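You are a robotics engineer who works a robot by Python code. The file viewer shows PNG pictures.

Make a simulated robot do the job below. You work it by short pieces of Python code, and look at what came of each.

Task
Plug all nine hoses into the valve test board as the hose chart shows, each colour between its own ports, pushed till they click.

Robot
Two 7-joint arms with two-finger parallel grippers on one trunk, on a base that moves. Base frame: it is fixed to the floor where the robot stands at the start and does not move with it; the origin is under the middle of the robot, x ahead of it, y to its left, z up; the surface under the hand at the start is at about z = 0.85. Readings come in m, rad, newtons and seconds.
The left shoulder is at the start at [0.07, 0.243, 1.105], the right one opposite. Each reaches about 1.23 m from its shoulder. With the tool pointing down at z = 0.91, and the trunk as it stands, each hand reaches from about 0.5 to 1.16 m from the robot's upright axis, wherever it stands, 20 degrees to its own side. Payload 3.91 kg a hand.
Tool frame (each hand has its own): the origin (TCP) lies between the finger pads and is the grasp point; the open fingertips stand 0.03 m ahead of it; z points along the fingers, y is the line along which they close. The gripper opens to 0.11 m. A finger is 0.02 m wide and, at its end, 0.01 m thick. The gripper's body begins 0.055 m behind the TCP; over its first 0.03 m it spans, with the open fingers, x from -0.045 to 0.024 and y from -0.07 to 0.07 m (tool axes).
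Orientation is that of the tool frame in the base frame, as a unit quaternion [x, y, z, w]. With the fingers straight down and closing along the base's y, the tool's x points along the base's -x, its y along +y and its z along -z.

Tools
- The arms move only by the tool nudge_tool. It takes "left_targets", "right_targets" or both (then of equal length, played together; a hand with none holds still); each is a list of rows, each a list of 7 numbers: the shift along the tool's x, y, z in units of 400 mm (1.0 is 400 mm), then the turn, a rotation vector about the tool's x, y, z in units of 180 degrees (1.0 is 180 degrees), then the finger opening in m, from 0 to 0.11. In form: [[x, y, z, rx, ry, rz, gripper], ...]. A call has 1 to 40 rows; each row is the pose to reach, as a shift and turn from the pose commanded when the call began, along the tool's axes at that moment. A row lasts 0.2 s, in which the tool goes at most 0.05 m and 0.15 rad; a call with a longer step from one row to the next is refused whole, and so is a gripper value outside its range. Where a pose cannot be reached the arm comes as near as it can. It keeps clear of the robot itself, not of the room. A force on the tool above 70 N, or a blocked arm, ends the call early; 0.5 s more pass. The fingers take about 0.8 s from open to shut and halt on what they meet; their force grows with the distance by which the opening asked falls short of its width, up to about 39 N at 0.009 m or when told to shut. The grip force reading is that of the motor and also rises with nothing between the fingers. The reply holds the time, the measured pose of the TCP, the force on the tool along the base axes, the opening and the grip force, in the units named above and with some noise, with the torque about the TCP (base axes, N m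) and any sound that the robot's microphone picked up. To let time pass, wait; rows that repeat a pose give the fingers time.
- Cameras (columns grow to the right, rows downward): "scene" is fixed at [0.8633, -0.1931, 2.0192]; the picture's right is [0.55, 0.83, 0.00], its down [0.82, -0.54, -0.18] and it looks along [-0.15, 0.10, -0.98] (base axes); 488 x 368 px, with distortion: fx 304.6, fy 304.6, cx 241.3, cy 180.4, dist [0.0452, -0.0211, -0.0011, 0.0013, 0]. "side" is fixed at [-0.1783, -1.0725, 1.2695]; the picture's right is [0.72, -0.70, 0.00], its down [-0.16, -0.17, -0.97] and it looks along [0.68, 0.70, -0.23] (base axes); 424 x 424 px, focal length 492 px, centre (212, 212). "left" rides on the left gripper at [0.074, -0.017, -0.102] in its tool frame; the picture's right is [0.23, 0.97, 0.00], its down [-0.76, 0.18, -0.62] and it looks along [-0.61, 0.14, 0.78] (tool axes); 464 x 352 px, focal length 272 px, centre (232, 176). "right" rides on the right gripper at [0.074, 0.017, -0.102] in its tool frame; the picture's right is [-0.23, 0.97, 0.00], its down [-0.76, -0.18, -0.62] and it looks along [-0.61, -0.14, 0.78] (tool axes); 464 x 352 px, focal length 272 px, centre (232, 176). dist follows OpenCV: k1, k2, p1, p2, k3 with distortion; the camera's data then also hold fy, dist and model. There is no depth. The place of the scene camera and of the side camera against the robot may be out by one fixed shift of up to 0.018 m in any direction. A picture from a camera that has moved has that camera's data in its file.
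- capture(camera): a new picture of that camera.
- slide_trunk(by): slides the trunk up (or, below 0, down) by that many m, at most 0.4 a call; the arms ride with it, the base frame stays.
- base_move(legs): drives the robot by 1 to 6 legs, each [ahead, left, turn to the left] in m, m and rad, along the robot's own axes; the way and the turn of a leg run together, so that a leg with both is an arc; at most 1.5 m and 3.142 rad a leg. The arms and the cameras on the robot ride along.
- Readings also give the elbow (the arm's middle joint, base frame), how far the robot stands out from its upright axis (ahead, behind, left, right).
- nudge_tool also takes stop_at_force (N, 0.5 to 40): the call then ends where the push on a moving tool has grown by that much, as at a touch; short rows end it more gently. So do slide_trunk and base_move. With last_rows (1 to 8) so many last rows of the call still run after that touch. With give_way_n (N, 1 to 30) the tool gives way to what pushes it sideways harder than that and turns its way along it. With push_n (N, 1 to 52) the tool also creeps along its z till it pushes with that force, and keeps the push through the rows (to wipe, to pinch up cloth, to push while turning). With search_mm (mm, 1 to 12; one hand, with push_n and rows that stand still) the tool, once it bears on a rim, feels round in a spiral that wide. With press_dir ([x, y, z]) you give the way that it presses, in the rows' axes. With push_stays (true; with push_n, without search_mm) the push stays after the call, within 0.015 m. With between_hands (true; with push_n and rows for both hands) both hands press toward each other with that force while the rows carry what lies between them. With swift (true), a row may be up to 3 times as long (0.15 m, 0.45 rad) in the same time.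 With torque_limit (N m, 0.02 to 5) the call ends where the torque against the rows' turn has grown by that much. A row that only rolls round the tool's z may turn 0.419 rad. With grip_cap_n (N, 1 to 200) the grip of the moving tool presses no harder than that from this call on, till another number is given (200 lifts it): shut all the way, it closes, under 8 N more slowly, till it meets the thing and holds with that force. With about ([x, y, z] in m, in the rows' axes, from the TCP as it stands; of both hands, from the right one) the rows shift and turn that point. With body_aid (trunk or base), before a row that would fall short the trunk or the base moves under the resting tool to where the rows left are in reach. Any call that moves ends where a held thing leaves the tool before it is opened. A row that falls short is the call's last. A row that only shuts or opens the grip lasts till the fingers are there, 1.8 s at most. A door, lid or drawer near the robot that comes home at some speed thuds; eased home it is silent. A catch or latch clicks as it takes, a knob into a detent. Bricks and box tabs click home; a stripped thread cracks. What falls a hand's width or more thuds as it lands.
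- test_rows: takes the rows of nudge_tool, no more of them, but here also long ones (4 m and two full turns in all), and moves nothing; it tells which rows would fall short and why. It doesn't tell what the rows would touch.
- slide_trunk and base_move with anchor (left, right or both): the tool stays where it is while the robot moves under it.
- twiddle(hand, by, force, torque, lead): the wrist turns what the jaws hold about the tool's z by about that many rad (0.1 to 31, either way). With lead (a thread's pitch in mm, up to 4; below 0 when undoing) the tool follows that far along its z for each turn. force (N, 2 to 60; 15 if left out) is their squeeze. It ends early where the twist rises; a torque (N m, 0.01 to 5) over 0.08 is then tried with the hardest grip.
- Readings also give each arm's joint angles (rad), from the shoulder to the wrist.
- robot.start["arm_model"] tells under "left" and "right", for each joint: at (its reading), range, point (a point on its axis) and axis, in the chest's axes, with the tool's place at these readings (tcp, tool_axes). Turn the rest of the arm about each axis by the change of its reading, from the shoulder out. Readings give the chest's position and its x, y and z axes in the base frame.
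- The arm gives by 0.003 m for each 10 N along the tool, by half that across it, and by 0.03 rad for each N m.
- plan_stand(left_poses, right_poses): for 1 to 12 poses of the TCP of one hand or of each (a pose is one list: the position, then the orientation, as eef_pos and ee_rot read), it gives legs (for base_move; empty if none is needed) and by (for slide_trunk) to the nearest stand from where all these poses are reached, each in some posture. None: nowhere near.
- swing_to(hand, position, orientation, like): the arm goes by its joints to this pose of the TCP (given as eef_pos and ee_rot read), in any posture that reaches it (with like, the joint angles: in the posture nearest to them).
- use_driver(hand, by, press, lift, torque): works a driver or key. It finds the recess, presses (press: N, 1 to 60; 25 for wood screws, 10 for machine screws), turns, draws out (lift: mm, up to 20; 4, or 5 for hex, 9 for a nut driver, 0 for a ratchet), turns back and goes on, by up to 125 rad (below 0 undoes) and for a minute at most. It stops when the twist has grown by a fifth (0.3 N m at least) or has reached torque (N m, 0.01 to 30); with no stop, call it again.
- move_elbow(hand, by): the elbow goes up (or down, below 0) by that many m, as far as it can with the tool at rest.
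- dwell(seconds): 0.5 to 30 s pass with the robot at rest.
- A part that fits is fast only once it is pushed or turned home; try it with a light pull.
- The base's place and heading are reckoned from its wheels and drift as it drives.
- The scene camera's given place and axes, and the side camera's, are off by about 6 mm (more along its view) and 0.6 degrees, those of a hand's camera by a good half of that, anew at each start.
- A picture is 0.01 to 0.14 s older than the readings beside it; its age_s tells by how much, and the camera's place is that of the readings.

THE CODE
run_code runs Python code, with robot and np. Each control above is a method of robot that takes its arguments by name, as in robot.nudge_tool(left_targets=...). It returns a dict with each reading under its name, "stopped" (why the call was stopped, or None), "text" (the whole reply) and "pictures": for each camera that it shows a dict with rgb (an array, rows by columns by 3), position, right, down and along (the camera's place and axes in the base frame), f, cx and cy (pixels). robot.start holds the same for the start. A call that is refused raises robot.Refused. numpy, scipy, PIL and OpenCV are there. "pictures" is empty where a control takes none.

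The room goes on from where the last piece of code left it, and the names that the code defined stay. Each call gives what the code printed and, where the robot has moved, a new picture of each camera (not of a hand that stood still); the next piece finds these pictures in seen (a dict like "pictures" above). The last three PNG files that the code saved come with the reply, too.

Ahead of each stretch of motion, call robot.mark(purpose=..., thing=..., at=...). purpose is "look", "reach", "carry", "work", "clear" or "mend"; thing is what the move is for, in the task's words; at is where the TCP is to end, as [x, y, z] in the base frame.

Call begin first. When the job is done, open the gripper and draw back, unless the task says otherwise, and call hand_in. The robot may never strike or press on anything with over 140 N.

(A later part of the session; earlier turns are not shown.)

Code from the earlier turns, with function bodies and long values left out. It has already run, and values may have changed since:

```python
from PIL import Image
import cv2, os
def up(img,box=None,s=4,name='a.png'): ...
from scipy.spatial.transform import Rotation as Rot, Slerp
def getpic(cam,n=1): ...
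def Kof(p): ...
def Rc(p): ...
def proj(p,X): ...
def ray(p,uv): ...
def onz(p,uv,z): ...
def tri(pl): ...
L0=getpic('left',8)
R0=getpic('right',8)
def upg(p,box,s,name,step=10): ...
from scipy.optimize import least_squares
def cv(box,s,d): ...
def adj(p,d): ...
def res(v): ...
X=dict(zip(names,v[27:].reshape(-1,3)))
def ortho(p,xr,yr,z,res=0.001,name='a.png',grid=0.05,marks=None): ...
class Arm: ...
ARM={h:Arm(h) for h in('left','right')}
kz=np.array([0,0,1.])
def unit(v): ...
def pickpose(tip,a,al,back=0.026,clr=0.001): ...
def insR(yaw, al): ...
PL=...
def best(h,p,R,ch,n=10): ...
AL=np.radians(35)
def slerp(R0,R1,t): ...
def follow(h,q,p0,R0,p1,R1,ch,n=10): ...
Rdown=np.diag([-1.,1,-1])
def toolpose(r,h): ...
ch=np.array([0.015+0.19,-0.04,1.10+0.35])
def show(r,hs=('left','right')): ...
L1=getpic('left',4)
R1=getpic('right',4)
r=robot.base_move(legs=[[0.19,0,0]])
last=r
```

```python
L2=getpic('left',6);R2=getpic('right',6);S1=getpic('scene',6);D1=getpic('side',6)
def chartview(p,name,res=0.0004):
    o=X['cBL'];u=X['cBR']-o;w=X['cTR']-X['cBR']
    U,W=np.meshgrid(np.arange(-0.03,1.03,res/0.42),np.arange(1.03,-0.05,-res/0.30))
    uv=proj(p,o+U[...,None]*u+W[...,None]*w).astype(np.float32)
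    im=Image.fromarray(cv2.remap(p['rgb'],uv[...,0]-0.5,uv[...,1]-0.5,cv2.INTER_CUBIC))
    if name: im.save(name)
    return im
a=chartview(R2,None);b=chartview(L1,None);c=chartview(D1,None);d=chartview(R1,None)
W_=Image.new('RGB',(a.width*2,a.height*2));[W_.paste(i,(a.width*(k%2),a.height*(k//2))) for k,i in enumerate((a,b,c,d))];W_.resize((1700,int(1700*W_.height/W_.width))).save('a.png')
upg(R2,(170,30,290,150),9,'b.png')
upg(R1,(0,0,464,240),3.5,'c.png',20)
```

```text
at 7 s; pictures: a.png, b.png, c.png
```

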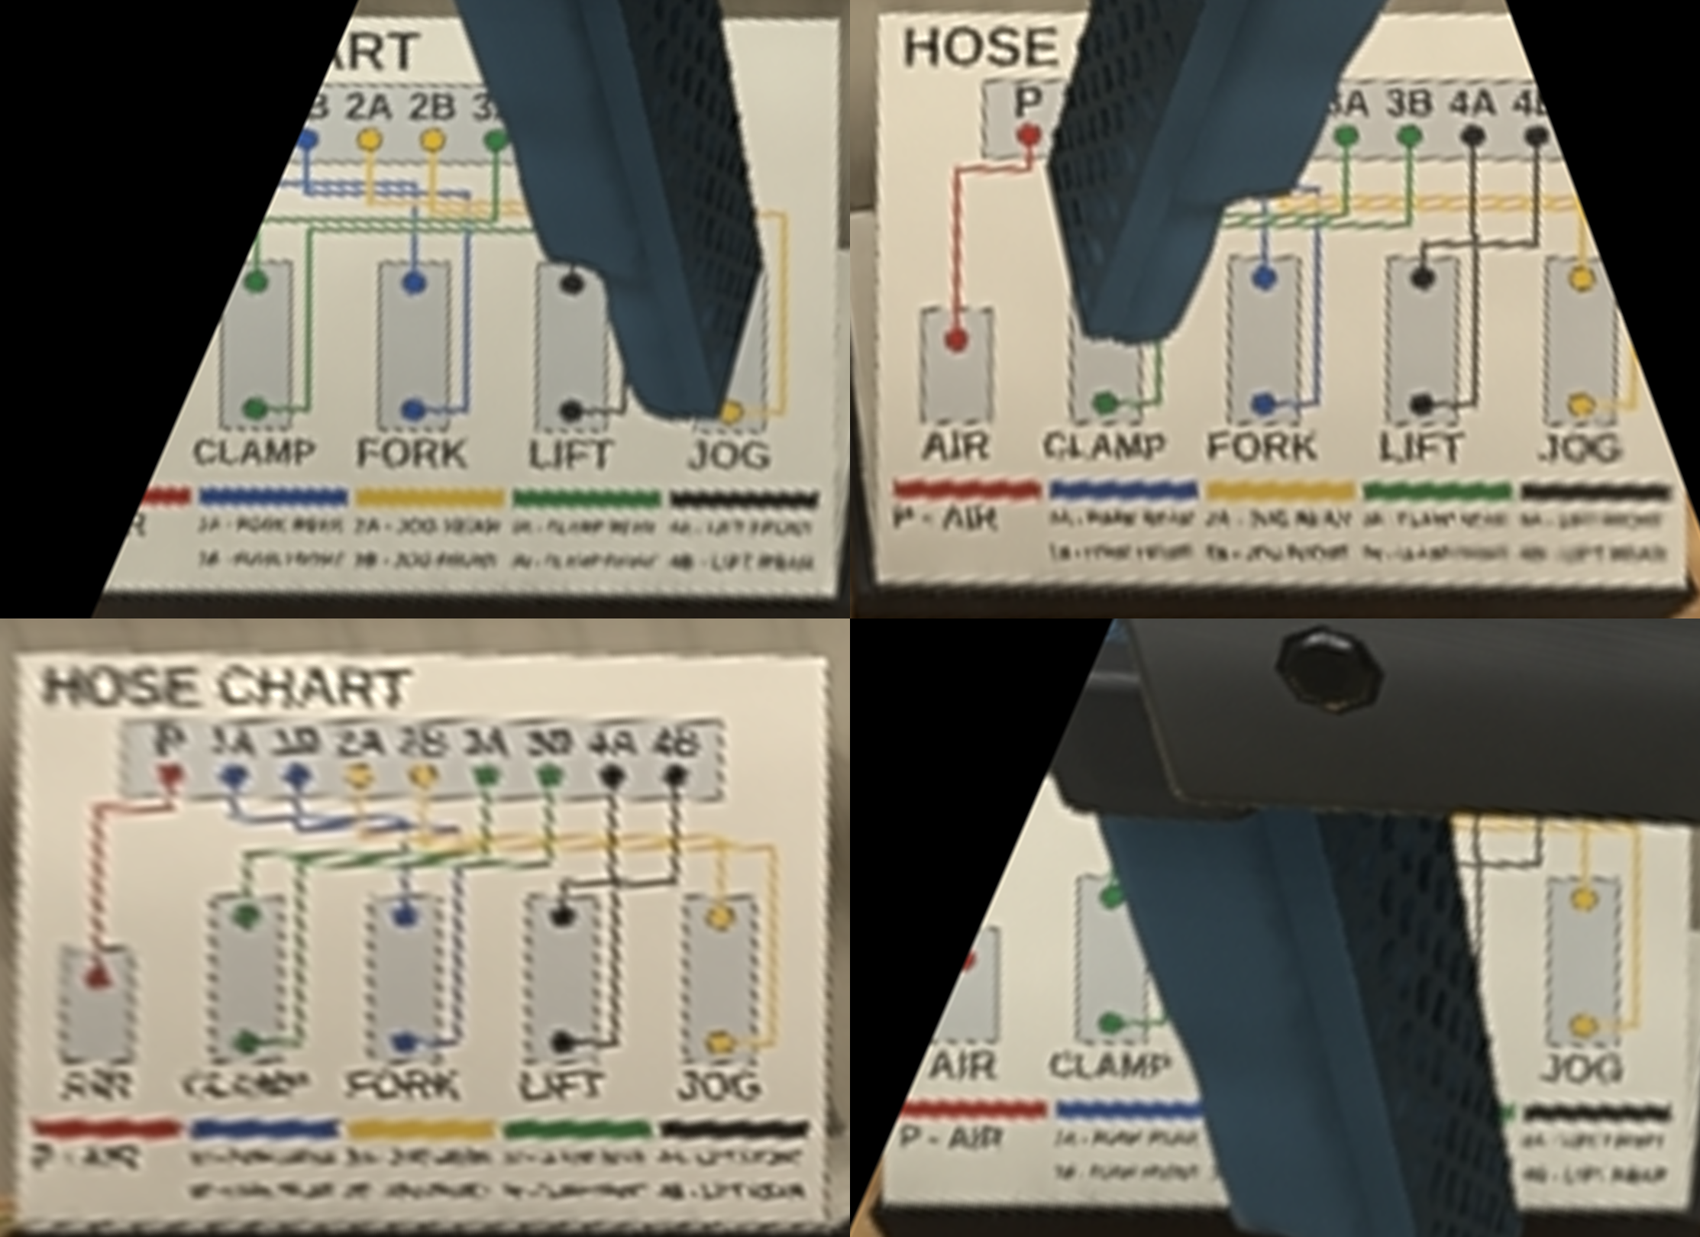

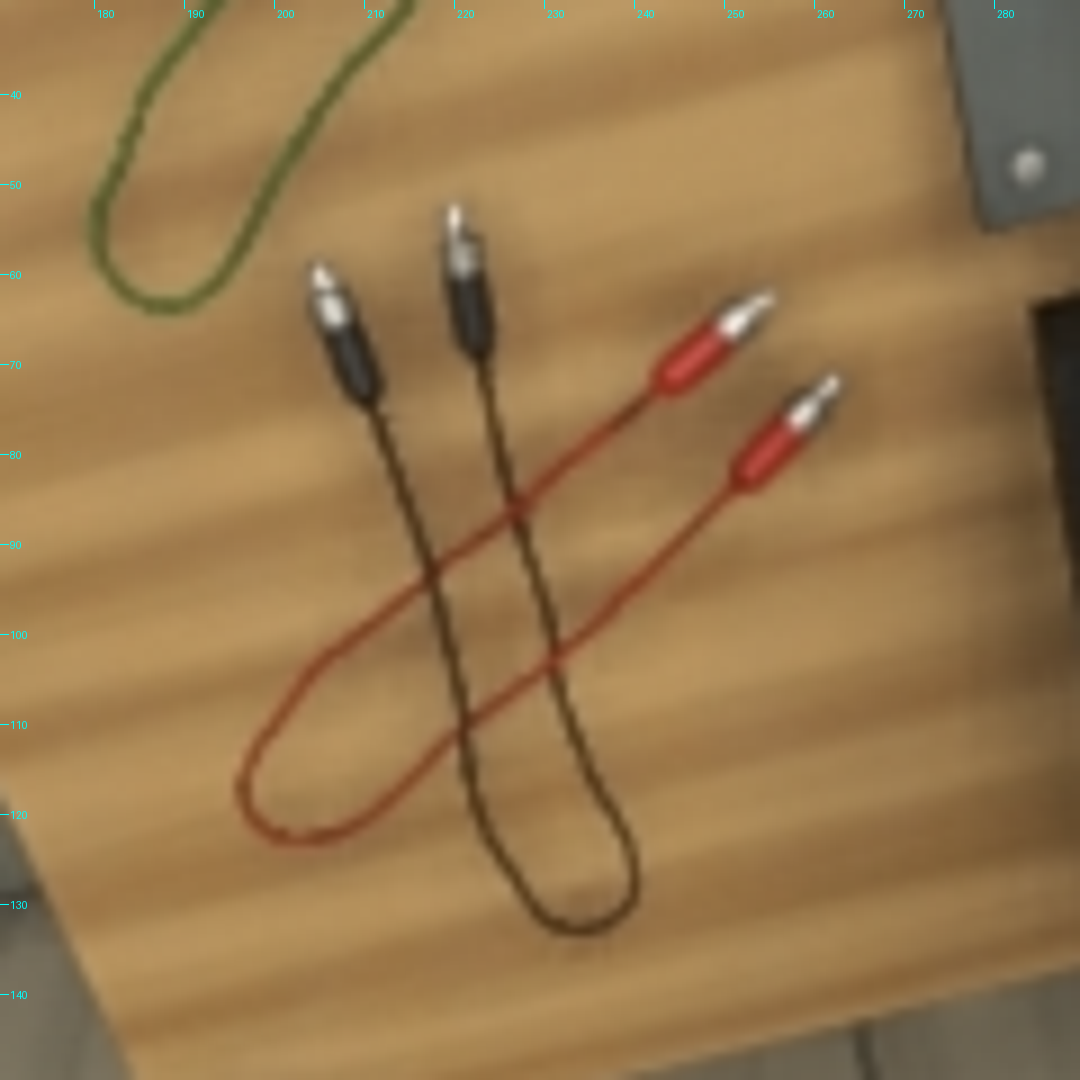

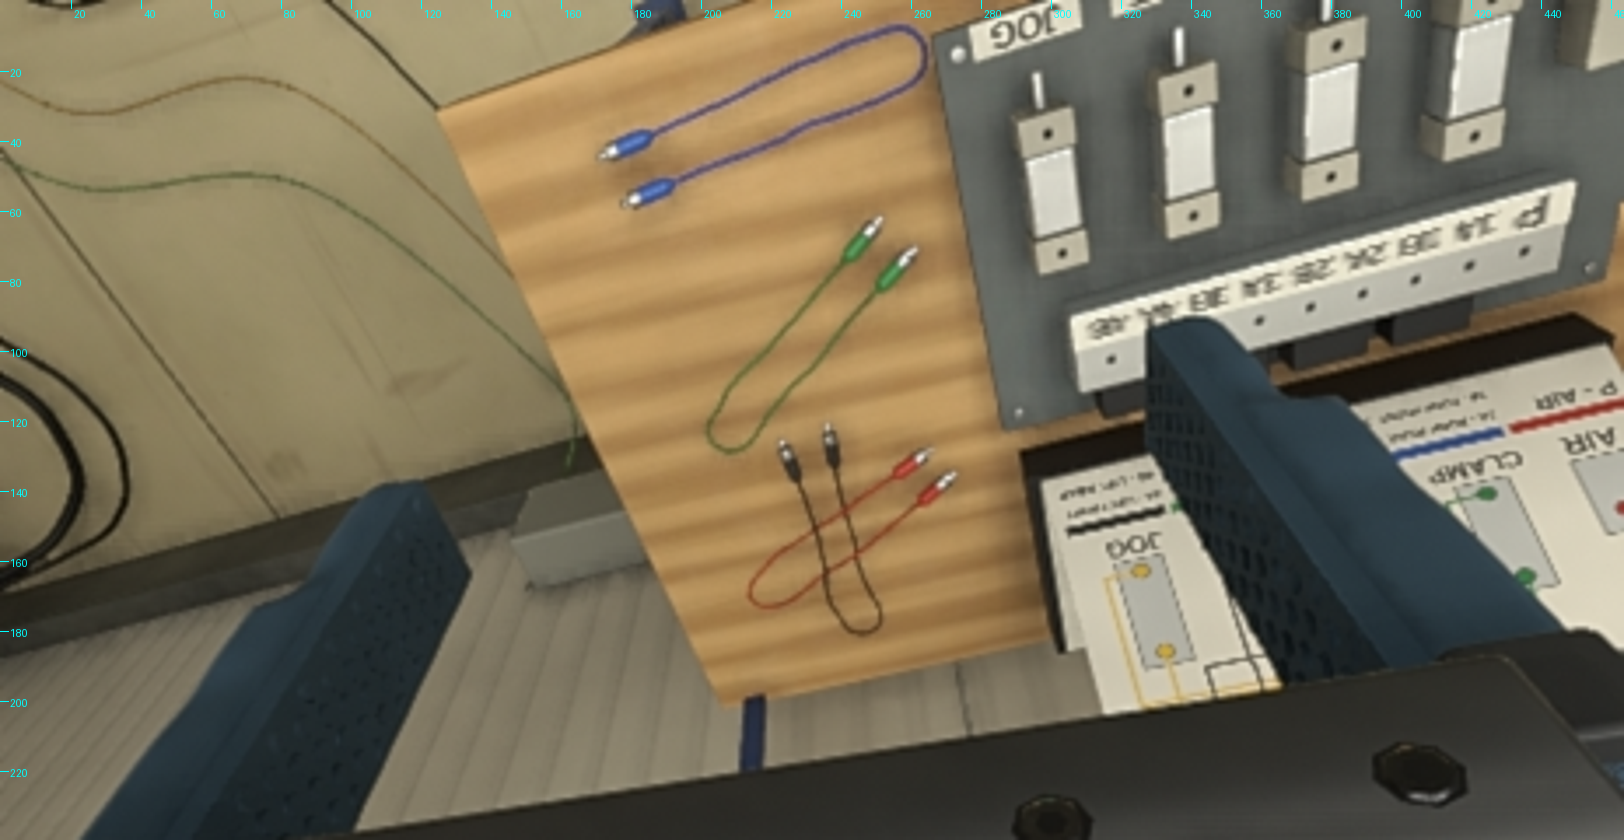

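```python
def chest(r):
    U,_,Vt=np.linalg.svd(np.array(r['chest axes']).T);return np.array(r['chest position']),U@Vt
def fkw(h,q,r):
    c,C=chest(r);t,R,P,A=ARM[h].fk(q);return c+C@t,C@R,c+P@C.T
def ikw(h,p,R,q,r,**k):
    c,C=chest(r);return ARM[h].ik(C.T@(p-c),C.T@R,q,**k)
for h in('left','right'):
    print(h,fkw(h,np.array(last[h+'_joint angles']),last)[0].round(4),last[h+'_eef_pos'])
p,R=pickpose(X['kR1'],(-1,0.03),AL);pp=p+0.08*kz
q0=np.array(last['right_joint angles'])
for like in ([1.16,0.76,-1.84,1.16,1.89,-1.84,0.39],[1.15,0.76,-1.83,1.16,-1.26,1.84,-2.75]):
    q1,e=ikw('right',pp,R,like,last,ns=0.1);print(q1.round(2),e)
    t0=fkw('right',q0,last)[0]
    for s in np.linspace(0,1,11):
        t,Rr,P=fkw('right',q0+(q1-q0)*s,last);d=unit(pp-t0)
        print(round(s,1),t.round(2),'off %.2f'%np.linalg.norm(np.cross(t-t0,d)),'wrist',P[5].round(2),'elb',P[3].round(2),'z',Rr[:,2].round(1))
```

```text
left [0.8964 0.2046 1.5608] [0.9041, 0.2028, 1.5564]
right [ 0.7171 -0.4306  1.487 ] [0.7253, -0.4333, 1.4829]
[ 1.28  0.86 -1.88  1.27  1.94 -1.89  0.42] 1.2280854573509524e-13
0.0 [ 0.72 -0.43  1.49] off 0.00 wrist [ 0.72 -0.43  1.68] elb [ 0.31 -0.73  1.7 ] z [ 0.  0. -1.]
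0.1 [ 0.76 -0.43  1.48] off 0.04 wrist [ 0.73 -0.53  1.64] elb [ 0.29 -0.75  1.64] z [ 0.1  0.5 -0.8]
0.2 [ 0.83 -0.46  1.48] off 0.11 wrist [ 0.75 -0.61  1.57] elb [ 0.28 -0.77  1.57] z [ 0.4  0.8 -0.5]
0.3 [ 0.9  -0.53  1.47] off 0.20 wrist [ 0.77 -0.66  1.49] elb [ 0.29 -0.78  1.51] z [ 0.7  0.7 -0.1]
0.4 [ 0.97 -0.61  1.39] off 0.27 wrist [ 0.8  -0.69  1.4 ] elb [ 0.31 -0.78  1.44] z [ 0.9  0.4 -0.1]
0.5 [ 1.01 -0.67  1.27] off 0.31 wrist [ 0.83 -0.68  1.31] elb [ 0.35 -0.78  1.39] z [ 1.   0.1 -0.2]
0.6 [ 1.02 -0.67  1.12] off 0.28 wrist [ 0.87 -0.66  1.23] elb [ 0.39 -0.76  1.35] z [ 0.8 -0.1 -0.6]
0.7 [ 0.99 -0.63  0.99] off 0.20 wrist [ 0.91 -0.62  1.16] elb [ 0.45 -0.74  1.32] z [ 0.4 -0.1 -0.9]
0.8 [ 0.94 -0.57  0.92] off 0.11 wrist [ 0.95 -0.57  1.11] elb [ 0.51 -0.71  1.31] z [-0. -0. -1.]
0.9 [ 0.89 -0.52  0.91] off 0.03 wrist [ 0.98 -0.52  1.08] elb [ 0.57 -0.67  1.31] z [-0.5  0.  -0.9]
1.0 [ 0.87 -0.48  0.96] off 0.00 wrist [ 1.02 -0.48  1.07] elb [ 0.63 -0.63  1.33] z [-0.8  0.  -0.6]
[ 1.27  0.87 -1.86  1.27 -1.21  1.89 -2.72] 2.9126114935409046e-13
0.0 [ 0.72 -0.43  1.49] off 0.00 wrist [ 0.72 -0.43  1.68] elb [ 0.31 -0.73  1.7 ] z [ 0.  0. -1.]
0.1 [ 0.73 -0.51  1.45] off 0.07 wrist [ 0.73 -0.53  1.64] elb [ 0.29 -0.75  1.64] z [-0.   0.1 -1. ]
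0.2 [ 0.73 -0.56  1.39] off 0.13 wrist [ 0.75 -0.61  1.58] elb [ 0.28 -0.77  1.57] z [-0.1  0.2 -1. ]
0.3 [ 0.74 -0.6   1.32] off 0.16 wrist [ 0.77 -0.66  1.5 ] elb [ 0.29 -0.78  1.51] z [-0.2  0.3 -0.9]
0.4 [ 0.75 -0.61  1.24] off 0.16 wrist [ 0.8  -0.69  1.41] elb [ 0.31 -0.78  1.44] z [-0.3  0.4 -0.9]
0.5 [ 0.76 -0.6   1.16] off 0.15 wrist [ 0.83 -0.68  1.32] elb [ 0.35 -0.78  1.39] z [-0.4  0.5 -0.8]
0.6 [ 0.78 -0.57  1.09] off 0.12 wrist [ 0.87 -0.66  1.23] elb [ 0.39 -0.76  1.35] z [-0.5  0.5 -0.8]
0.7 [ 0.8  -0.54  1.03] off 0.08 wrist [ 0.91 -0.62  1.17] elb [ 0.45 -0.74  1.32] z [-0.6  0.4 -0.7]
0.8 [ 0.82 -0.51  0.99] off 0.05 wrist [ 0.95 -0.57  1.11] elb [ 0.51 -0.71  1.31] z [-0.7  0.3 -0.6]
0.9 [ 0.84 -0.49  0.96] off 0.03 wrist [ 0.98 -0.52  1.08] elb [ 0.57 -0.67  1.31] z [-0.8  0.2 -0.6]
1.0 [ 0.87 -0.48  0.96] off 0.00 wrist [ 1.02 -0.48  1.07] elb [ 0.63 -0.63  1.33] z [-0.8  0.  -0.6]
at 7 s; pictures: none, as the robot has not moved
```

```python
from scipy.optimize import minimize
TPTS=np.array([[0,0.07,0.03],[0,-0.07,0.03],[0.1,0,-0.11],[-0.045,0,-0.055],[0,0,0]])
def swinginfo(h,qa,qb,r,n=9):
    ta=fkw(h,qa,r)[0];tb=fkw(h,qb,r)[0];d=unit(tb-ta);off=0;xm=0;zm=9;L=0;tp=ta
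    for s in np.linspace(0,1,n):
        t,R,P=fkw(h,qa+(qb-qa)*s,r);u=np.clip((t-ta)@d,0,np.linalg.norm(tb-ta));off=max(off,np.linalg.norm(t-ta-u*d))
        pts=t+TPTS@R.T;xm=max(xm,pts[:,0].max());zm=min(zm,t[2]);L+=np.linalg.norm(t-tp);tp=t
    return off,xm,zm-min(ta[2],tb[2]),L
def planflip(h,q0,q1,r,xmax=0.98):
    A=ARM[h]
    def cost(qm):
        a=swinginfo(h,q0,qm,r);b=swinginfo(h,qm,q1,r)
        return a[3]+b[3]+20*(max(0,a[0]-0.13)+max(0,b[0]-0.13)+max(0,a[1]-xmax)+max(0,b[1]-xmax)+max(0,-a[2]-0.005)+max(0,-b[2]-0.005))+0.1*(np.abs(qm-q0).max()+np.abs(q1-qm).max())+0.03*np.sum((qm-(q0+q1)/2)**2)
    qm=(q0+q1)/2;qm[3]=2.1;qm[5]=-0.4
    b=list(zip(A.lo+0.1,A.hi-0.1));b[5]=(-0.9,-0.25)
    s=minimize(cost,qm,bounds=b,method='SLSQP',options=dict(maxiter=60));return s.x
pp=p+0.10*kz
q1,e=ikw('right',pp,R,[1.16,0.76,-1.84,1.16,1.89,-1.84,0.39],last,ns=0.1)
qm=planflip('right',q0,q1,last,1.0);print(qm.round(2),q1.round(2),swinginfo('right',q0,qm,last),swinginfo('right',qm,q1,last))
for qa,qb in((q0,qm),(qm,q1)):
  for s in np.linspace(0,1,6):
    t,Rr,P=fkw('right',qa+(qb-qa)*s,last);print(round(s,1),t.round(2),'wrist',P[5].round(2),'elb',P[3].round(2),'z',Rr[:,2].round(1))
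```

```text
[ 1.18  1.63 -1.29  2.41  0.7  -0.53 -0.74] [ 1.31  0.88 -1.9   1.3   1.96 -1.9   0.43] (np.float64(0.07513584468518197), np.float64(0.8646708521806195), np.float64(0.0), np.float64(0.31615564253104234)) (np.float64(0.05200811340224277), np.float64(0.954728495594808), np.float64(-0.005000014328514268), np.float64(0.40563722136535624))
0.0 [ 0.72 -0.43  1.49] wrist [ 0.72 -0.43  1.68] elb [ 0.31 -0.73  1.7 ] z [ 0.  0. -1.]
0.2 [ 0.71 -0.38  1.47] wrist [ 0.69 -0.49  1.63] elb [ 0.26 -0.75  1.65] z [ 0.1  0.5 -0.8]
0.4 [ 0.73 -0.36  1.49] wrist [ 0.67 -0.52  1.57] elb [ 0.24 -0.77  1.6 ] z [ 0.3  0.8 -0.4]
0.6 [ 0.78 -0.37  1.49] wrist [ 0.66 -0.52  1.51] elb [ 0.23 -0.78  1.54] z [ 0.6  0.8 -0.1]
0.8 [ 0.81 -0.4   1.43] wrist [ 0.66 -0.5   1.45] elb [ 0.25 -0.78  1.5 ] z [ 0.8  0.5 -0.1]
1.0 [ 0.81 -0.4   1.33] wrist [ 0.65 -0.46  1.41] elb [ 0.28 -0.79  1.46] z [ 0.8  0.3 -0.4]
0.0 [ 0.81 -0.4   1.33] wrist [ 0.65 -0.46  1.41] elb [ 0.28 -0.79  1.46] z [ 0.8  0.3 -0.4]
0.2 [ 0.87 -0.46  1.21] wrist [ 0.75 -0.48  1.35] elb [ 0.35 -0.78  1.43] z [ 0.7  0.1 -0.7]
0.4 [ 0.89 -0.49  1.09] wrist [ 0.83 -0.49  1.27] elb [ 0.43 -0.76  1.4 ] z [ 0.3  0.  -1. ]
0.6 [ 0.88 -0.5   1.01] wrist [ 0.9  -0.49  1.2 ] elb [ 0.5  -0.73  1.38] z [-0.1 -0.  -1. ]
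0.8 [ 0.86 -0.49  0.98] wrist [ 0.97 -0.49  1.14] elb [ 0.56 -0.69  1.36] z [-0.5 -0.  -0.8]
1.0 [ 0.87 -0.48  0.98] wrist [ 1.02 -0.48  1.09] elb [ 0.63 -0.64  1.35] z [-0.8  0.  -0.6]
at 7 s; pictures: none, as the robot has not moved
```

```python
def quat(R): return Rot.from_matrix(R).as_quat().tolist()
pm,Rm,_=fkw('right',qm,last)
robot.mark(purpose='reach',thing='black hose',at=pp.round(3).tolist())
r=robot.swing_to(hand='right',position=pm.tolist(),orientation=quat(Rm),like=qm.tolist());show(r,['right'])
assert np.abs(np.array(r['right_joint angles'])-qm).max()<0.7 and not r['stopped']
r=robot.swing_to(hand='right',position=pp.tolist(),orientation=quat(R),like=q1.tolist());show(r,['right']);last=r
print(pp,r['right_ee_rot'],quat(R),r['chest position'])
R3=getpic('right',4);upg(R3,(0,0,464,260),3.5,'a.png',20)
```

```text
t=13.0 stopped=None
 right p=[ 0.8145 -0.3961  1.3295] F=[-0.2  0.6  1.1] w=0.1099 gf=0.1 q=[ 1.04  1.63 -1.15  2.42  0.69 -0.53 -0.73] elb=[ 0.27 -0.78  1.46]
t=16.5 stopped=None
 right p=[ 0.8673 -0.4783  0.9772] F=[-0.5  0.1 -1.1] w=0.1099 gf=0.1 q=[ 1.34  0.89 -1.92  1.33  1.97 -1.88  0.44] elb=[ 0.61 -0.64  1.36]
[ 0.86812451 -0.47960325  0.97739881] [0.013, 0.887, 0.009, -0.462] [0.01330067461365904, 0.8869111061602197, 0.006923892953980974, -0.4616966986354124] [0.2069, -0.0035, 1.4527]
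at 16 s; pictures: scene, right, side, a.png
```

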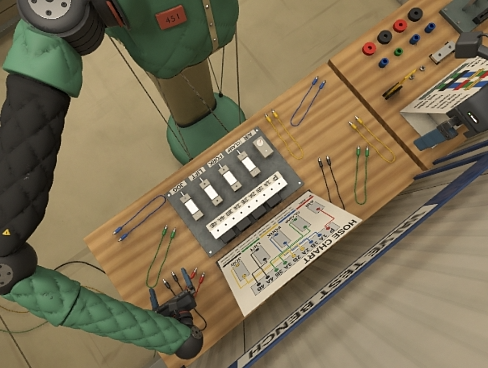

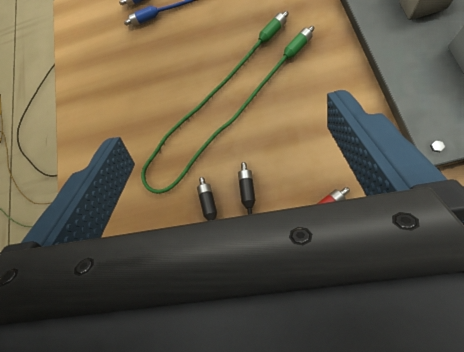

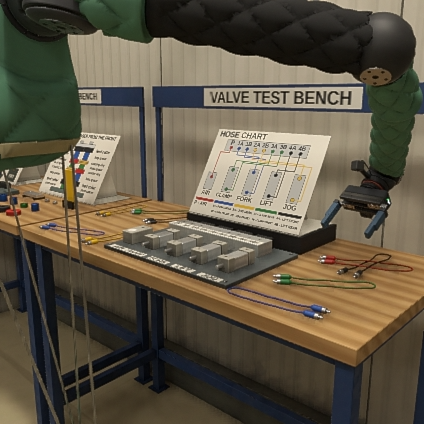

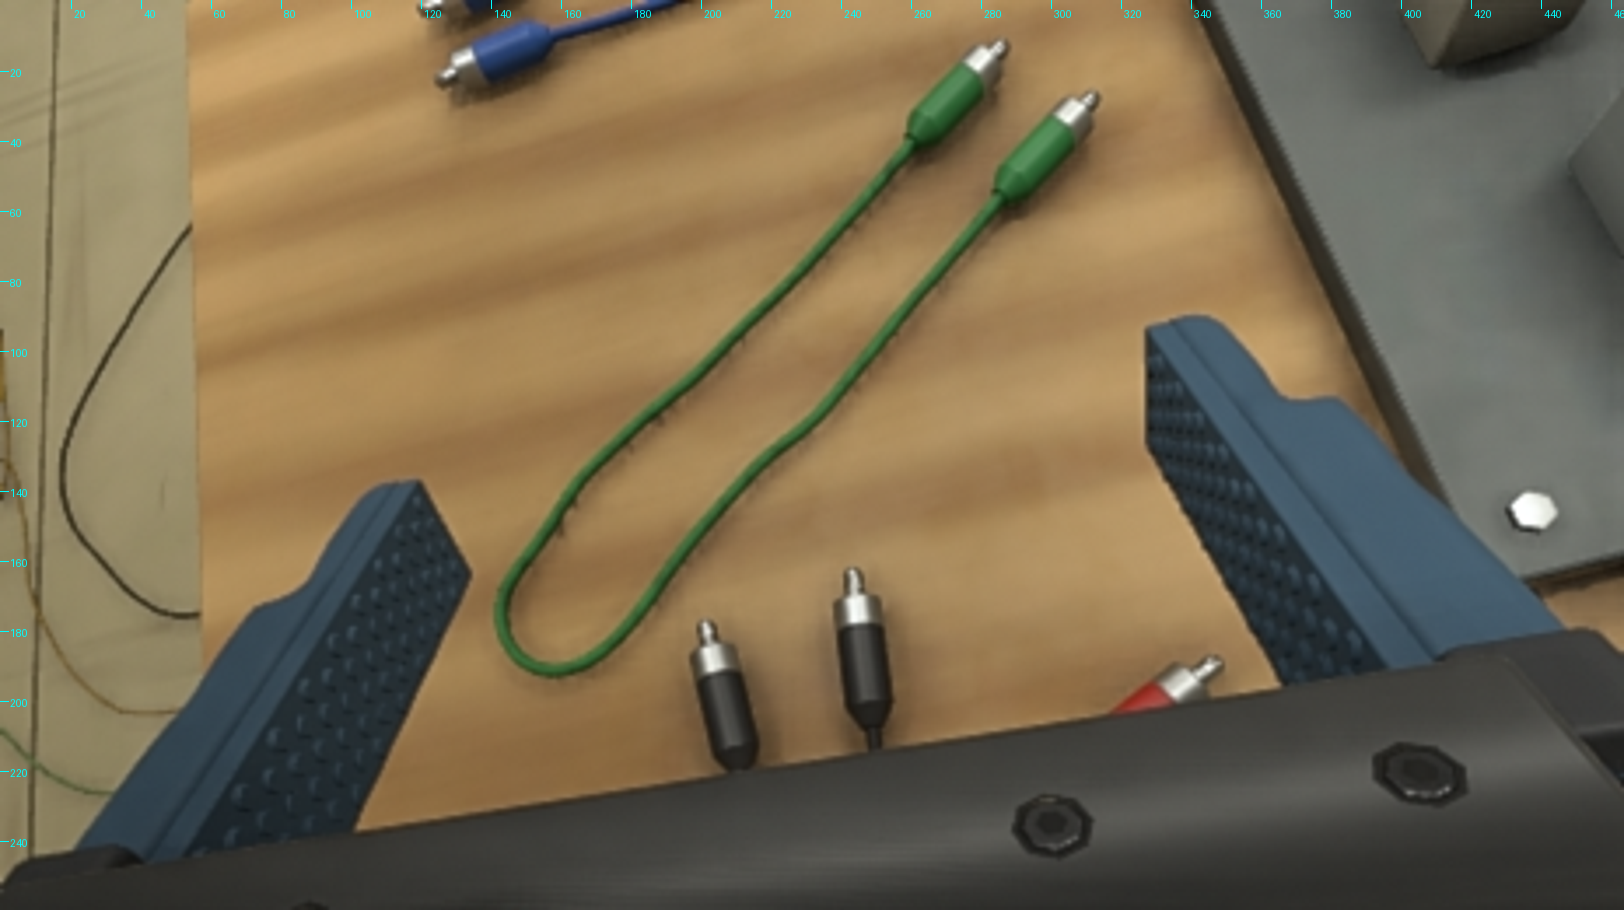

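```python
print(R3['r'].keys())
def state(h): return toolpose(last,h)
def rowsfor(p0,R0,poses):
    return [list(np.r_[R0.T@(p-p0)/0.4,Rot.from_matrix(R0.T@R).as_rotvec()/np.pi,np.clip(g,0,0.11)]) for p,R,g in poses]
from scipy.interpolate import PchipInterpolator
from scipy.spatial.transform import RotationSpline
def smooth(wps,vmax=0.04,wmax=0.12,ease=True,nmin=2):
    # wps: [(p,R,g)], first is the start. Returns row poses along a rounded path.
    Ps=np.array([w[0] for w in wps]);Rs=[w[1] for w in wps];G=np.array([w[2] for w in wps])
    seg=[max(np.linalg.norm(Ps[i+1]-Ps[i])/vmax,Rot.from_matrix(Rs[i].T@Rs[i+1]).magnitude()/wmax,0.3) for i in range(len(wps)-1)]
    T=np.r_[0,np.cumsum(seg)];f=PchipInterpolator(T,Ps)
    sl=Slerp(T,Rot.from_matrix(np.array(Rs)))
    tt=np.linspace(0,T[-1],400);Pd=f(tt);Rd=sl(tt)
    ds=np.maximum(np.linalg.norm(np.diff(Pd,axis=0),axis=1)/vmax,(Rd[:-1].inv()*Rd[1:]).magnitude()/wmax)+1e-6
    Sx=np.r_[0,np.cumsum(ds)];L=Sx[-1]
    n=max(nmin,int(np.ceil(L+(1 if ease else 0))))
    w=np.ones(n)
    if ease and n>=3: w[0]=0.55;w[-1]=0.45
    s=np.cumsum(w)/w.sum()*L;t=np.clip(np.interp(s,Sx,tt),0,T[-1])
    return [(f(x),sl(x).as_matrix(),float(np.interp(x,T,G))) for x in t]
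GR={'left':0.11,'right':0.11}
def go(h,wps,vmax=0.04,wmax=0.12,test=False,hold=0,quiet=False,ease=True,nmin=2,**kw):
    global last
    p0,R0=state(h)
    poses=smooth([(p0,R0,GR[h])]+list(wps),vmax,wmax,ease,nmin);poses+=[poses[-1]]*hold
    if test:
        r=robot.test_rows(**{h+'_targets':rowsfor(p0,R0,poses[:40] if len(poses)<=40 else [poses[int(i)] for i in np.linspace(0,len(poses)-1,40)])});print('test',len(poses),r['text']);return r
    while poses:
        ch_,poses=poses[:40],poses[40:]
        r=robot.nudge_tool(**{h+'_targets':rowsfor(p0,R0,ch_)},**kw);last=r;GR[h]=ch_[-1][2]
        if r['stopped']: break
        p0,R0=ch_[-1][:2]
    if not quiet:
        show(r,[h]);t,Rr=state(h);print('  err mm',((t-wps[-1][0])*1000).round(1),'deg',np.degrees(Rot.from_matrix(Rr@wps[-1][1].T).as_rotvec()).round(2))
        ex=[l for l in r['text'].split('\n') if not l.startswith(('left_','right_','t:','trunk travel','robot x','stands out','chest'))]
        if ex: print('  ',ex)
    return r
p,R=pickpose(X['kR1'],(-1,0.03),AL)
r=go('right',[(p+0.03*kz,R,0.026)],vmax=0.02,hold=2)
R4=getpic('right',4);upg(R4,(130,60,330,230),7,'a.png');upg(R3,(100,0,460,230),4.5,'b.png')
```

```text
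dict_keys(['stopped', 'text', 'taken', 'pictures'])
t=18.1 stopped=None
 right p=[ 0.8673 -0.4802  0.9085] F=[-0.2 -0.3 -0.8] w=0.0260 gf=0.0 q=[ 1.25  0.83 -1.94  1.22  1.94 -1.82  0.38] elb=[ 0.63 -0.62  1.32]
  err mm [-0.8 -0.6  1.1] deg [-0.29 -0.07 -0.07]
   ["right joints allow a turn about the tool's z of: [2.793, -3.316]"]
at 18 s; pictures: scene, right, side, a.png, b.png
```

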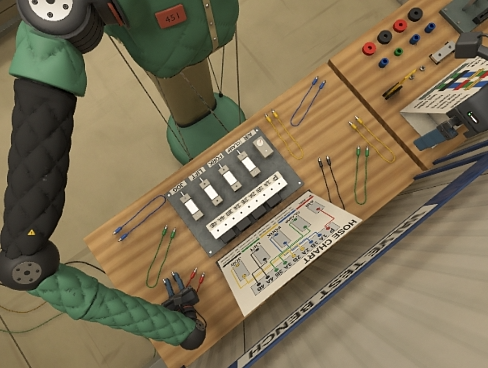

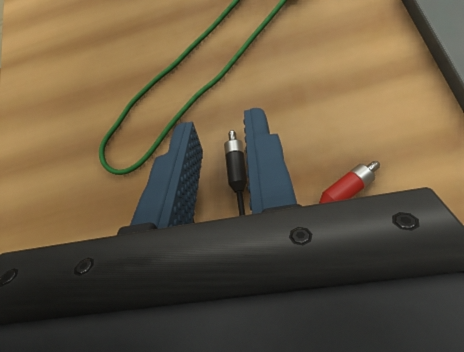

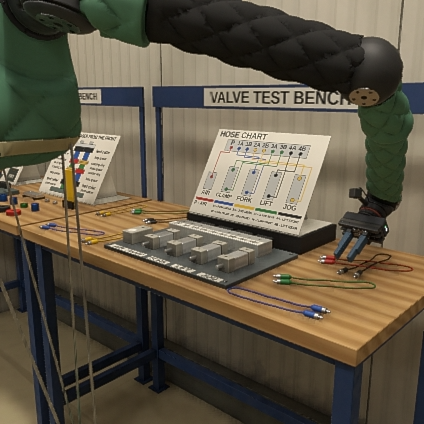

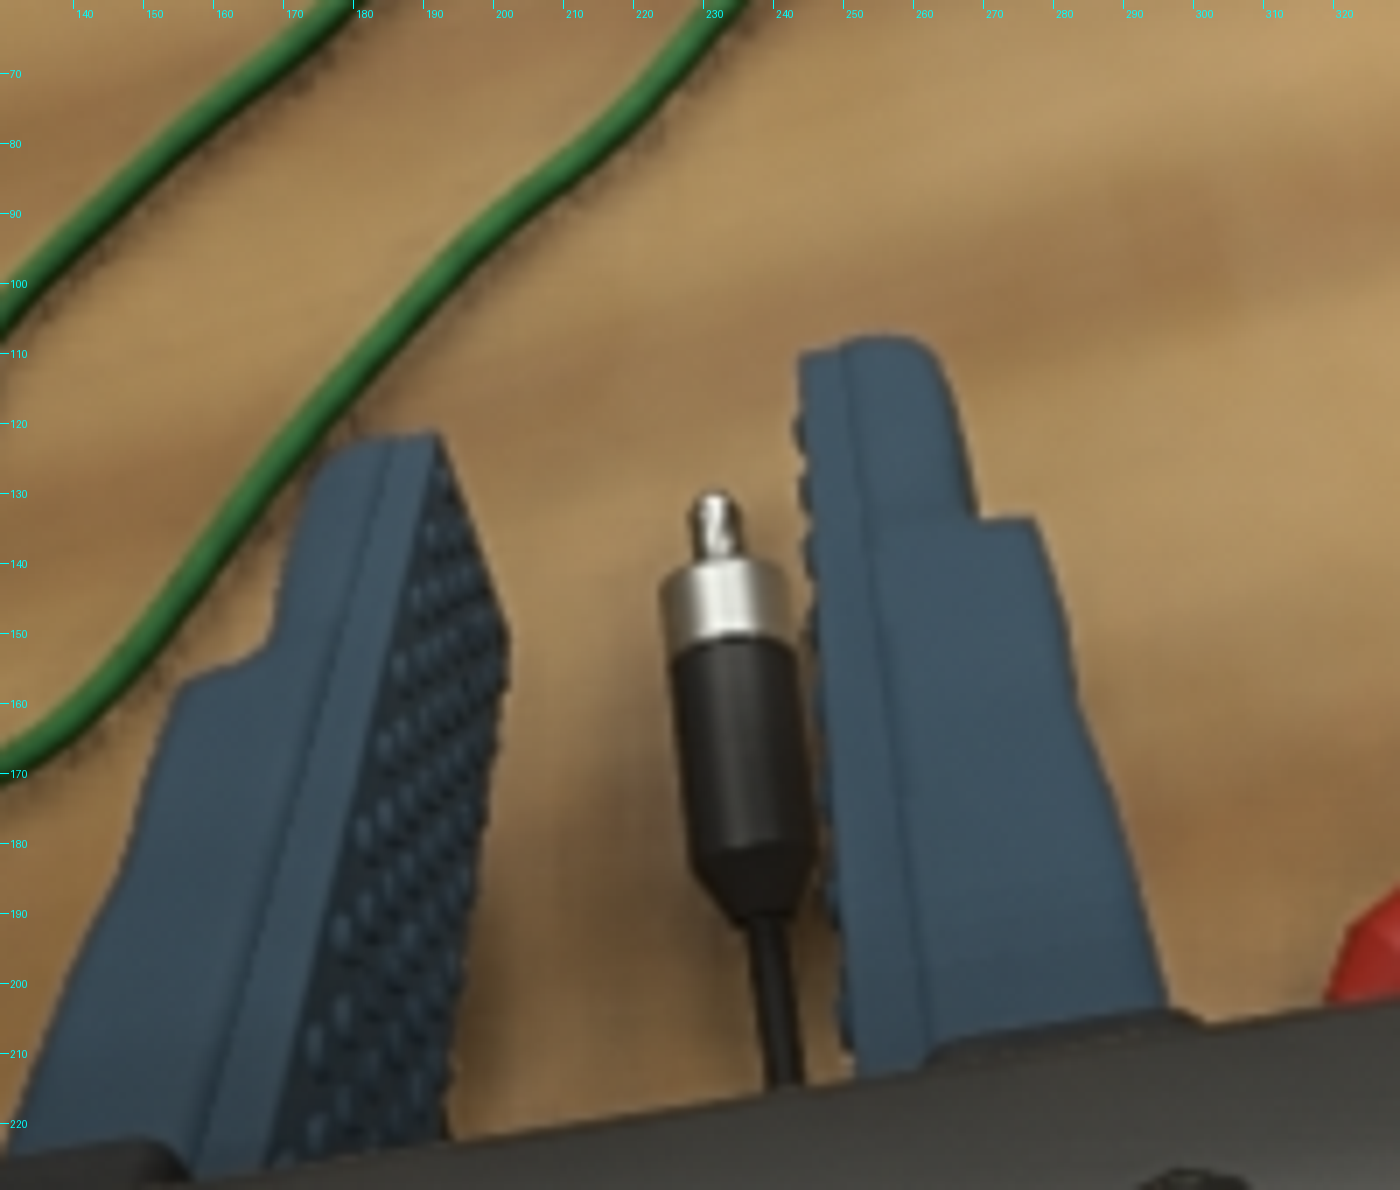

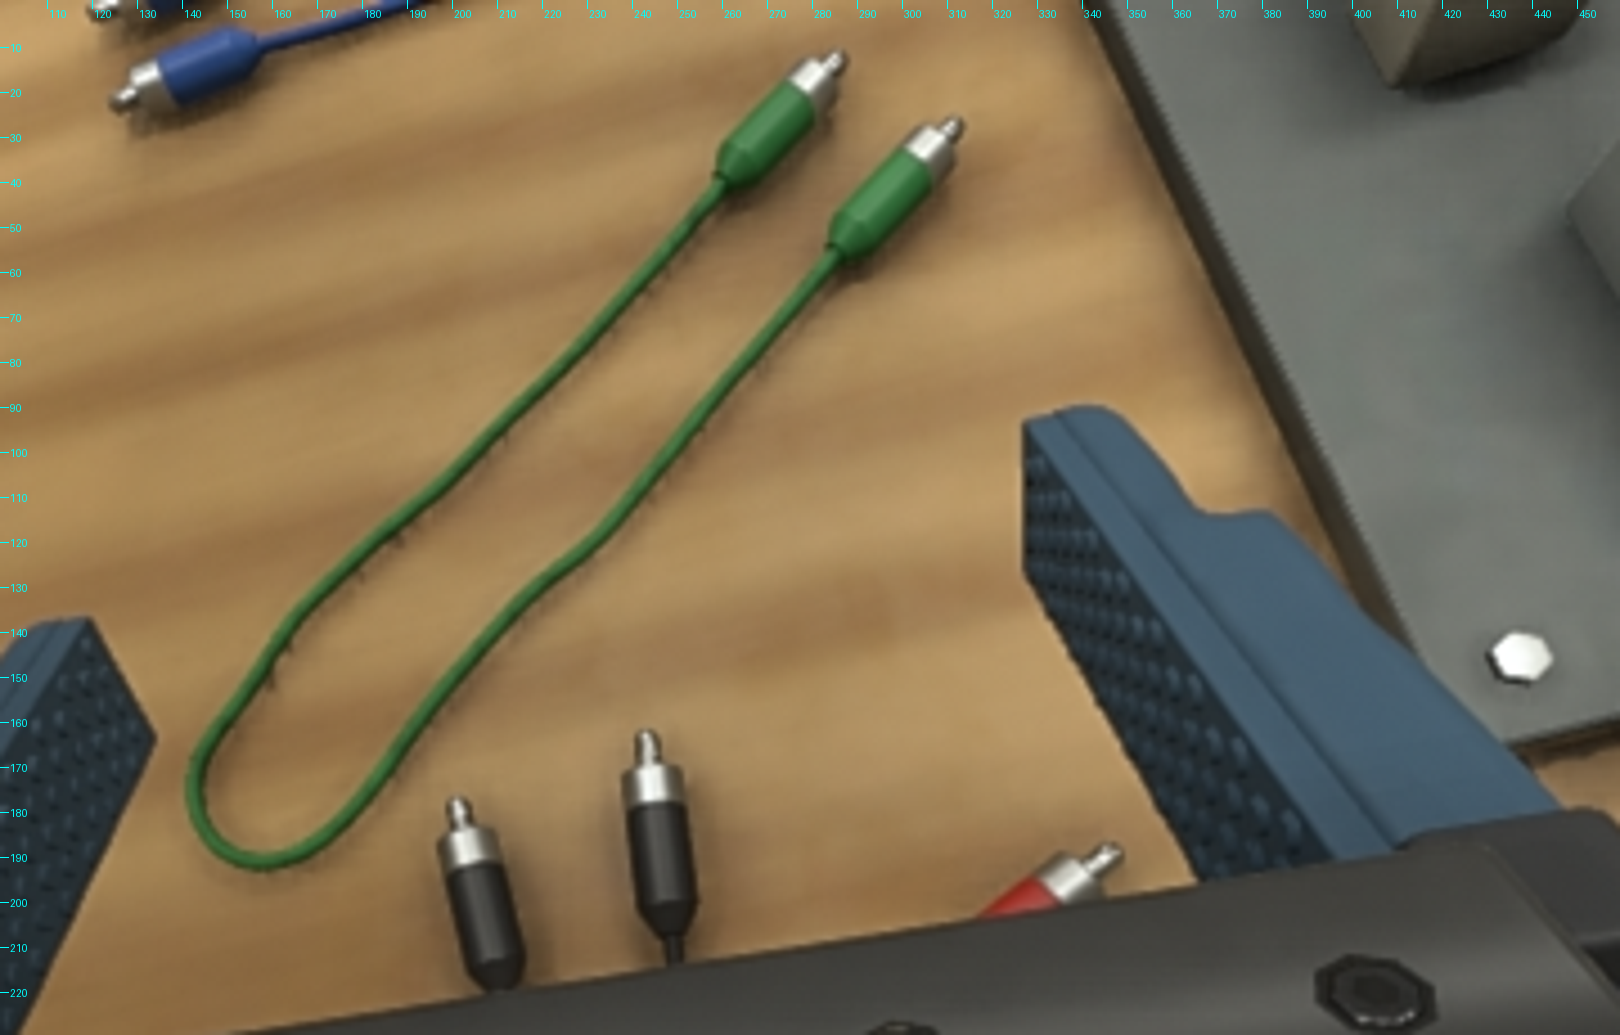

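```python
def orth(M): U,_,Vt=np.linalg.svd(M);return U@Vt
Ms=[]
for r_,h in((robot.start,'left'),(robot.start,'right'),(last,'right')):
    t,R_=toolpose(r_,h);pc=r_['pictures'][h];a=R_.T@(pc['position']-t);B=R_.T@Rc(pc)
    Ms.append([a[0],abs(a[1]),a[2],np.arctan2(abs(B[0,0]),B[1,0]),np.arccos(B[2,2])])
print(np.round(Ms,4));mx,my,mz,yw,pt=np.mean(Ms,0)
def nommount(h):
    s=1 if h=='right' else -1
    rt=np.array([-s*np.sin(yw),np.cos(yw),0]);al=np.array([-np.cos(yw)*np.sin(pt),-s*np.sin(yw)*np.sin(pt),np.cos(pt)])
    return np.array([mx,s*my,mz]),np.array([rt,np.cross(al,rt),al]).T
NM={h:nommount(h) for h in('left','right')}
def getpic(cam,n=1):
    ps=[robot.capture(camera=cam)['pictures'][cam] for i in range(n)]
    p=dict(ps[-1]);acc=np.mean([q['rgb'] for q in ps],0)
    p['rgb']=np.clip(acc+0.5,0,255).astype(np.uint8);p['cam']=cam
    p['position']=np.mean([q['position'] for q in ps],0);p['right'],p['down'],p['along']=orth(np.mean([Rc(q) for q in ps],0)).T
    p['sd']=(np.std([q['position'] for q in ps],0),np.std([q['along'] for q in ps],0))
    return p
def pictool(p,h):
    R_=orth(Rc(p))@NM[h][1].T;return p['position']-R_@NM[h][0],R_
CAL={'left':np.zeros(6),'right':np.zeros(6)}
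def camat(h,t,R_,cal=None,base=None):
    c=CAL[h] if cal is None else cal
    q=dict(base) if base is not None else {}
    q.update(f=271.6,cx=232.,cy=176.);q['position']=t+R_@(NM[h][0]+c[:3])
    q['right'],q['down'],q['along']=(R_@Rot.from_rotvec(c[3:]).as_matrix()@NM[h][1]).T;q['tool']=(t,R_);return q
def cal(p,h): return camat(h,*pictool(p,h),base=p)
def blob(p,uv,rad=4,it=3):
    g=p['rgb'].astype(float).mean(2);uv=np.array(uv,float)
    for _ in range(it):
        x0,y0=int(uv[0]),int(uv[1]);k=int(rad)+1
        ys,xs=np.mgrid[max(0,y0-k):min(g.shape[0],y0+k+1),max(0,x0-k):min(g.shape[1],x0+k+1)]
        m=(xs+0.5-uv[0])**2+(ys+0.5-uv[1])**2<=rad**2;w=g[ys,xs]
        bg=np.percentile(w[m],70);ww=np.clip(bg-w-0.15*(bg-w[m].min()),0,None)*m
        uv=np.array([(ww*(xs+0.5)).sum(),(ww*(ys+0.5)).sum()])/ww.sum()
    return uv
PORTS=['P','1A','1B','2A','2B','3A','3B','4A','4B','CF','CR','FF','FR','LF','LR','JF','JR','AIR']
def ports(b):
    x,y,z,yaw,mp,my_,cp,xr,xf,xa,ya=b;c,s=np.cos(yaw),np.sin(yaw);o={}
    loc={k:(0,(4-i)*mp) for i,k in enumerate(PORTS[:9])}
    for i,k in enumerate('CFLJ'): loc[k+'F']=(xf,my_+(1-i)*cp);loc[k+'R']=(xr,my_+(1-i)*cp)
    loc['AIR']=(xa,ya)
    return {k:np.array([x+c*u-s*w,y+s*u+c*w,z]) for k,(u,w) in loc.items()}
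B0=np.array([0.7885,-0.111,0.8985,0.06,0.036,0.01,0.09,-0.09,-0.17,-0.13,0.184])
OBS=[] # (hand,pic,epoch,{name:uv})
def addobs(h,p,ep,d,refine=True,rad=3.5):
    d={k:(blob(p,uv,rad) if refine and k in PORTS else np.array(uv)) for k,uv in d.items()};OBS.append((h,p,ep,d))
addobs('right',R0,0,cv((0,0),3.5,dict(gR2=(927,449),gR1=(979,492),bR1=(502,428),bR2=(458,359),kR1=(839,720),kR2=(770,739),bNR=(1073,204),LF=(1498,276),LR=(1467,467))),rad=5)
addobs('right',R1,0,cv((0,0),3.5,{**dict(bR2=(602,156),bR1=(625,203),gR2=(878,220),gR1=(913,251),kR1=(828,428),kR2=(784,445),r2=(930,452),r1=(953,476),bNR=(958,54),bFR=(1019,412),JF=(1047,133),JR=(1062,253),LF=(1188,90),LR=(1193,215),FF=(1336,45),FR=(1330,177),CR=(1474,135),P=(1524,251)),'1A':(1469,266),'1B':(1415,280),'2A':(1362,294),'2B':(1310,307),'3A':(1259,320),'4B':(1111,359)}))
d=cv((170,30),9,dict(kR1=(455,215),kR2=(319,272),r2=(766,299),r1=(832,383),bFR=(1029,165)))
d['4B']=(314,28);d['4A']=(332,23);d['3B']=(350,19);d['3A']=(368,14);d['2B']=(386,9)
d.update({k:blob(R2,blob(R2,proj(R2,ports(B0)[k])+[-2,0],6),3.5) for k in ['4B','4A','3B','3A','2B']})
addobs('right',R2,1,d)
addobs('right',R3,1,cv((100,0),4.5,dict(kR1=(647,742),kR2=(458,809),gR2=(836,62),gR1=(953,128),bR1=(122,100),r2=(1112,855),bFR=(1522,657))))
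R4=getpic('right',8);print(R4['sd'])
addobs('right',R4,1,{**cv((130,60),7,dict(kR1=(715,513))),'r2':(375.8,165.8)})
addobs('left',L0,0,cv((0,0),3.5,{'P':(361,190),'1A':(267,174),'1B':(173,157),'2A':(77,140)}),rad=5)
FOBS=[('right',0.11,k,uv) for k,uv in cv((100,0),4.5,{(1,-1):(90,617),(-1,-1):(157,738),(1,1):(1022,421),(-1,1):(1023,570)}).items()]
FOBS+=[('right',0.026,k,uv) for k,uv in cv((130,60),7,{(1,-1):(438,433),(-1,-1):(511,635),(1,1):(798,354)}).items()]
FOBS+=[('left',0.1097,k,uv) for k,uv in cv((0,0),3.5,{(1,-1):(446,323),(-1,-1):(446,440),(1,1):(1165,482),(-1,1):(1114,575)}).items()]
FREE={}
def bundle(verbose=True,extra=None):
    global BD,PT,FG
    nm=sorted({k for h,p,ep,d in OBS for k in d if k not in PORTS});nm=[k for k in nm if sum(k in o[3] for o in OBS)>=2]
    X0=np.array([FREE.get(k,tri([(cal(p,h),d[k]) for h,p,ep,d in OBS if k in d])[0]) for k in nm]).reshape(-1,3)
    tp=[pictool(p,h) for h,p,ep,d in OBS];nv=len(OBS)
    def f(v,rep=False):
        c={'left':v[:6],'right':v[6:12]};fg=v[12:15];od=v[15:18];b=v[18:29];dv=v[29:29+6*nv].reshape(nv,6);Xs=dict(zip(nm,v[29+6*nv:].reshape(-1,3)));Xs.update(ports(b))
        r=[v[:3]/0.003,v[3:6]/0.007,v[6:9]/0.003,v[9:12]/0.007,(fg-[0.01,0,0.03])/[0.0005,0.001,0.001],od/[0.003,0.003,0.003],(b-B0)/np.array([.02,.02,.02,.05,.0002,.005,.0005,.005,.005,.004,.004]),(dv/np.array([.0003]*3+[.001]*3)).ravel()]
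        for (h,p,ep,d),(t,R_),e in zip(OBS,tp,dv):
            t=t+e[:3];R_=Rot.from_rotvec(e[3:]).as_matrix()@R_
            if ep==0: Q=Rot.from_rotvec([0,0,od[2]]).as_matrix();t=Q@t+[od[0],od[1],0];R_=Q@R_
            q=camat(h,t,R_,c[h]);ks=[k for k in d if k in Xs]
            if not ks: continue
            er=proj(q,np.array([Xs[k] for k in ks]))-np.array([d[k] for k in ks]);r.append((er/np.array([[0.3 if k in PORTS else 0.6] for k in ks])).ravel())
            if rep: print('  view',h,'max px %.2f'%np.abs(er).max(),ks[int(np.abs(er).max(1).argmax())],(e*1000).round(1))
        for h,w,(sx,sy),uv in FOBS:
            er=proj(camat(h,np.zeros(3),np.eye(3),c[h]),np.array([sx*fg[0],sy*(w/2+fg[1]),fg[2]]))-uv;r.append(er/0.5)
            if rep and np.abs(er).max()>0.8: print('  finger',h,w,sx,sy,er.round(2))
        if extra: r.append(np.atleast_1d(extra(Xs,b,c)))
        return np.concatenate(r)
    s=least_squares(f,np.r_[CAL['left'],CAL['right'],0.01,0,0.03,0,0,0,B0,np.zeros(6*nv),X0.ravel()],loss='soft_l1',x_scale=0.001)
    v=s.x;CAL['left'],CAL['right']=v[:6].copy(),v[6:12].copy();FG=v[12:15];BD=v[18:29];PT=ports(BD);FREE.update(dict(zip(nm,v[29+6*nv:].reshape(-1,3))))
    sd=np.sqrt(np.diag(np.linalg.inv(s.jac.T@s.jac)))
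    if verbose: f(v,True)
    print('cal L',(v[:6]*1e3).round(1),'R',(v[6:12]*1e3).round(1),'\n sd',(sd[:12]*1e3).round(1),'\n finger',(FG*1e3).round(1),'odo',(v[15:18]*1e3).round(1),'\n board',BD.round(4),(sd[18:29]*1e3).round(1))
bundle();print({k:x.round(4).tolist() for k,x in FREE.items()})
```

```text
Traceback (most recent call last):
  File "code15", line 5, in <module>
    t,R_=toolpose(r_,h);pc=r_['pictures'][h];a=R_.T@(pc['position']-t);B=R_.T@Rc(pc)
                           ~~~~~~~~~~~~~~^^^
KeyError: 'right'
at 18 s; pictures: none, as the robot has not moved
```

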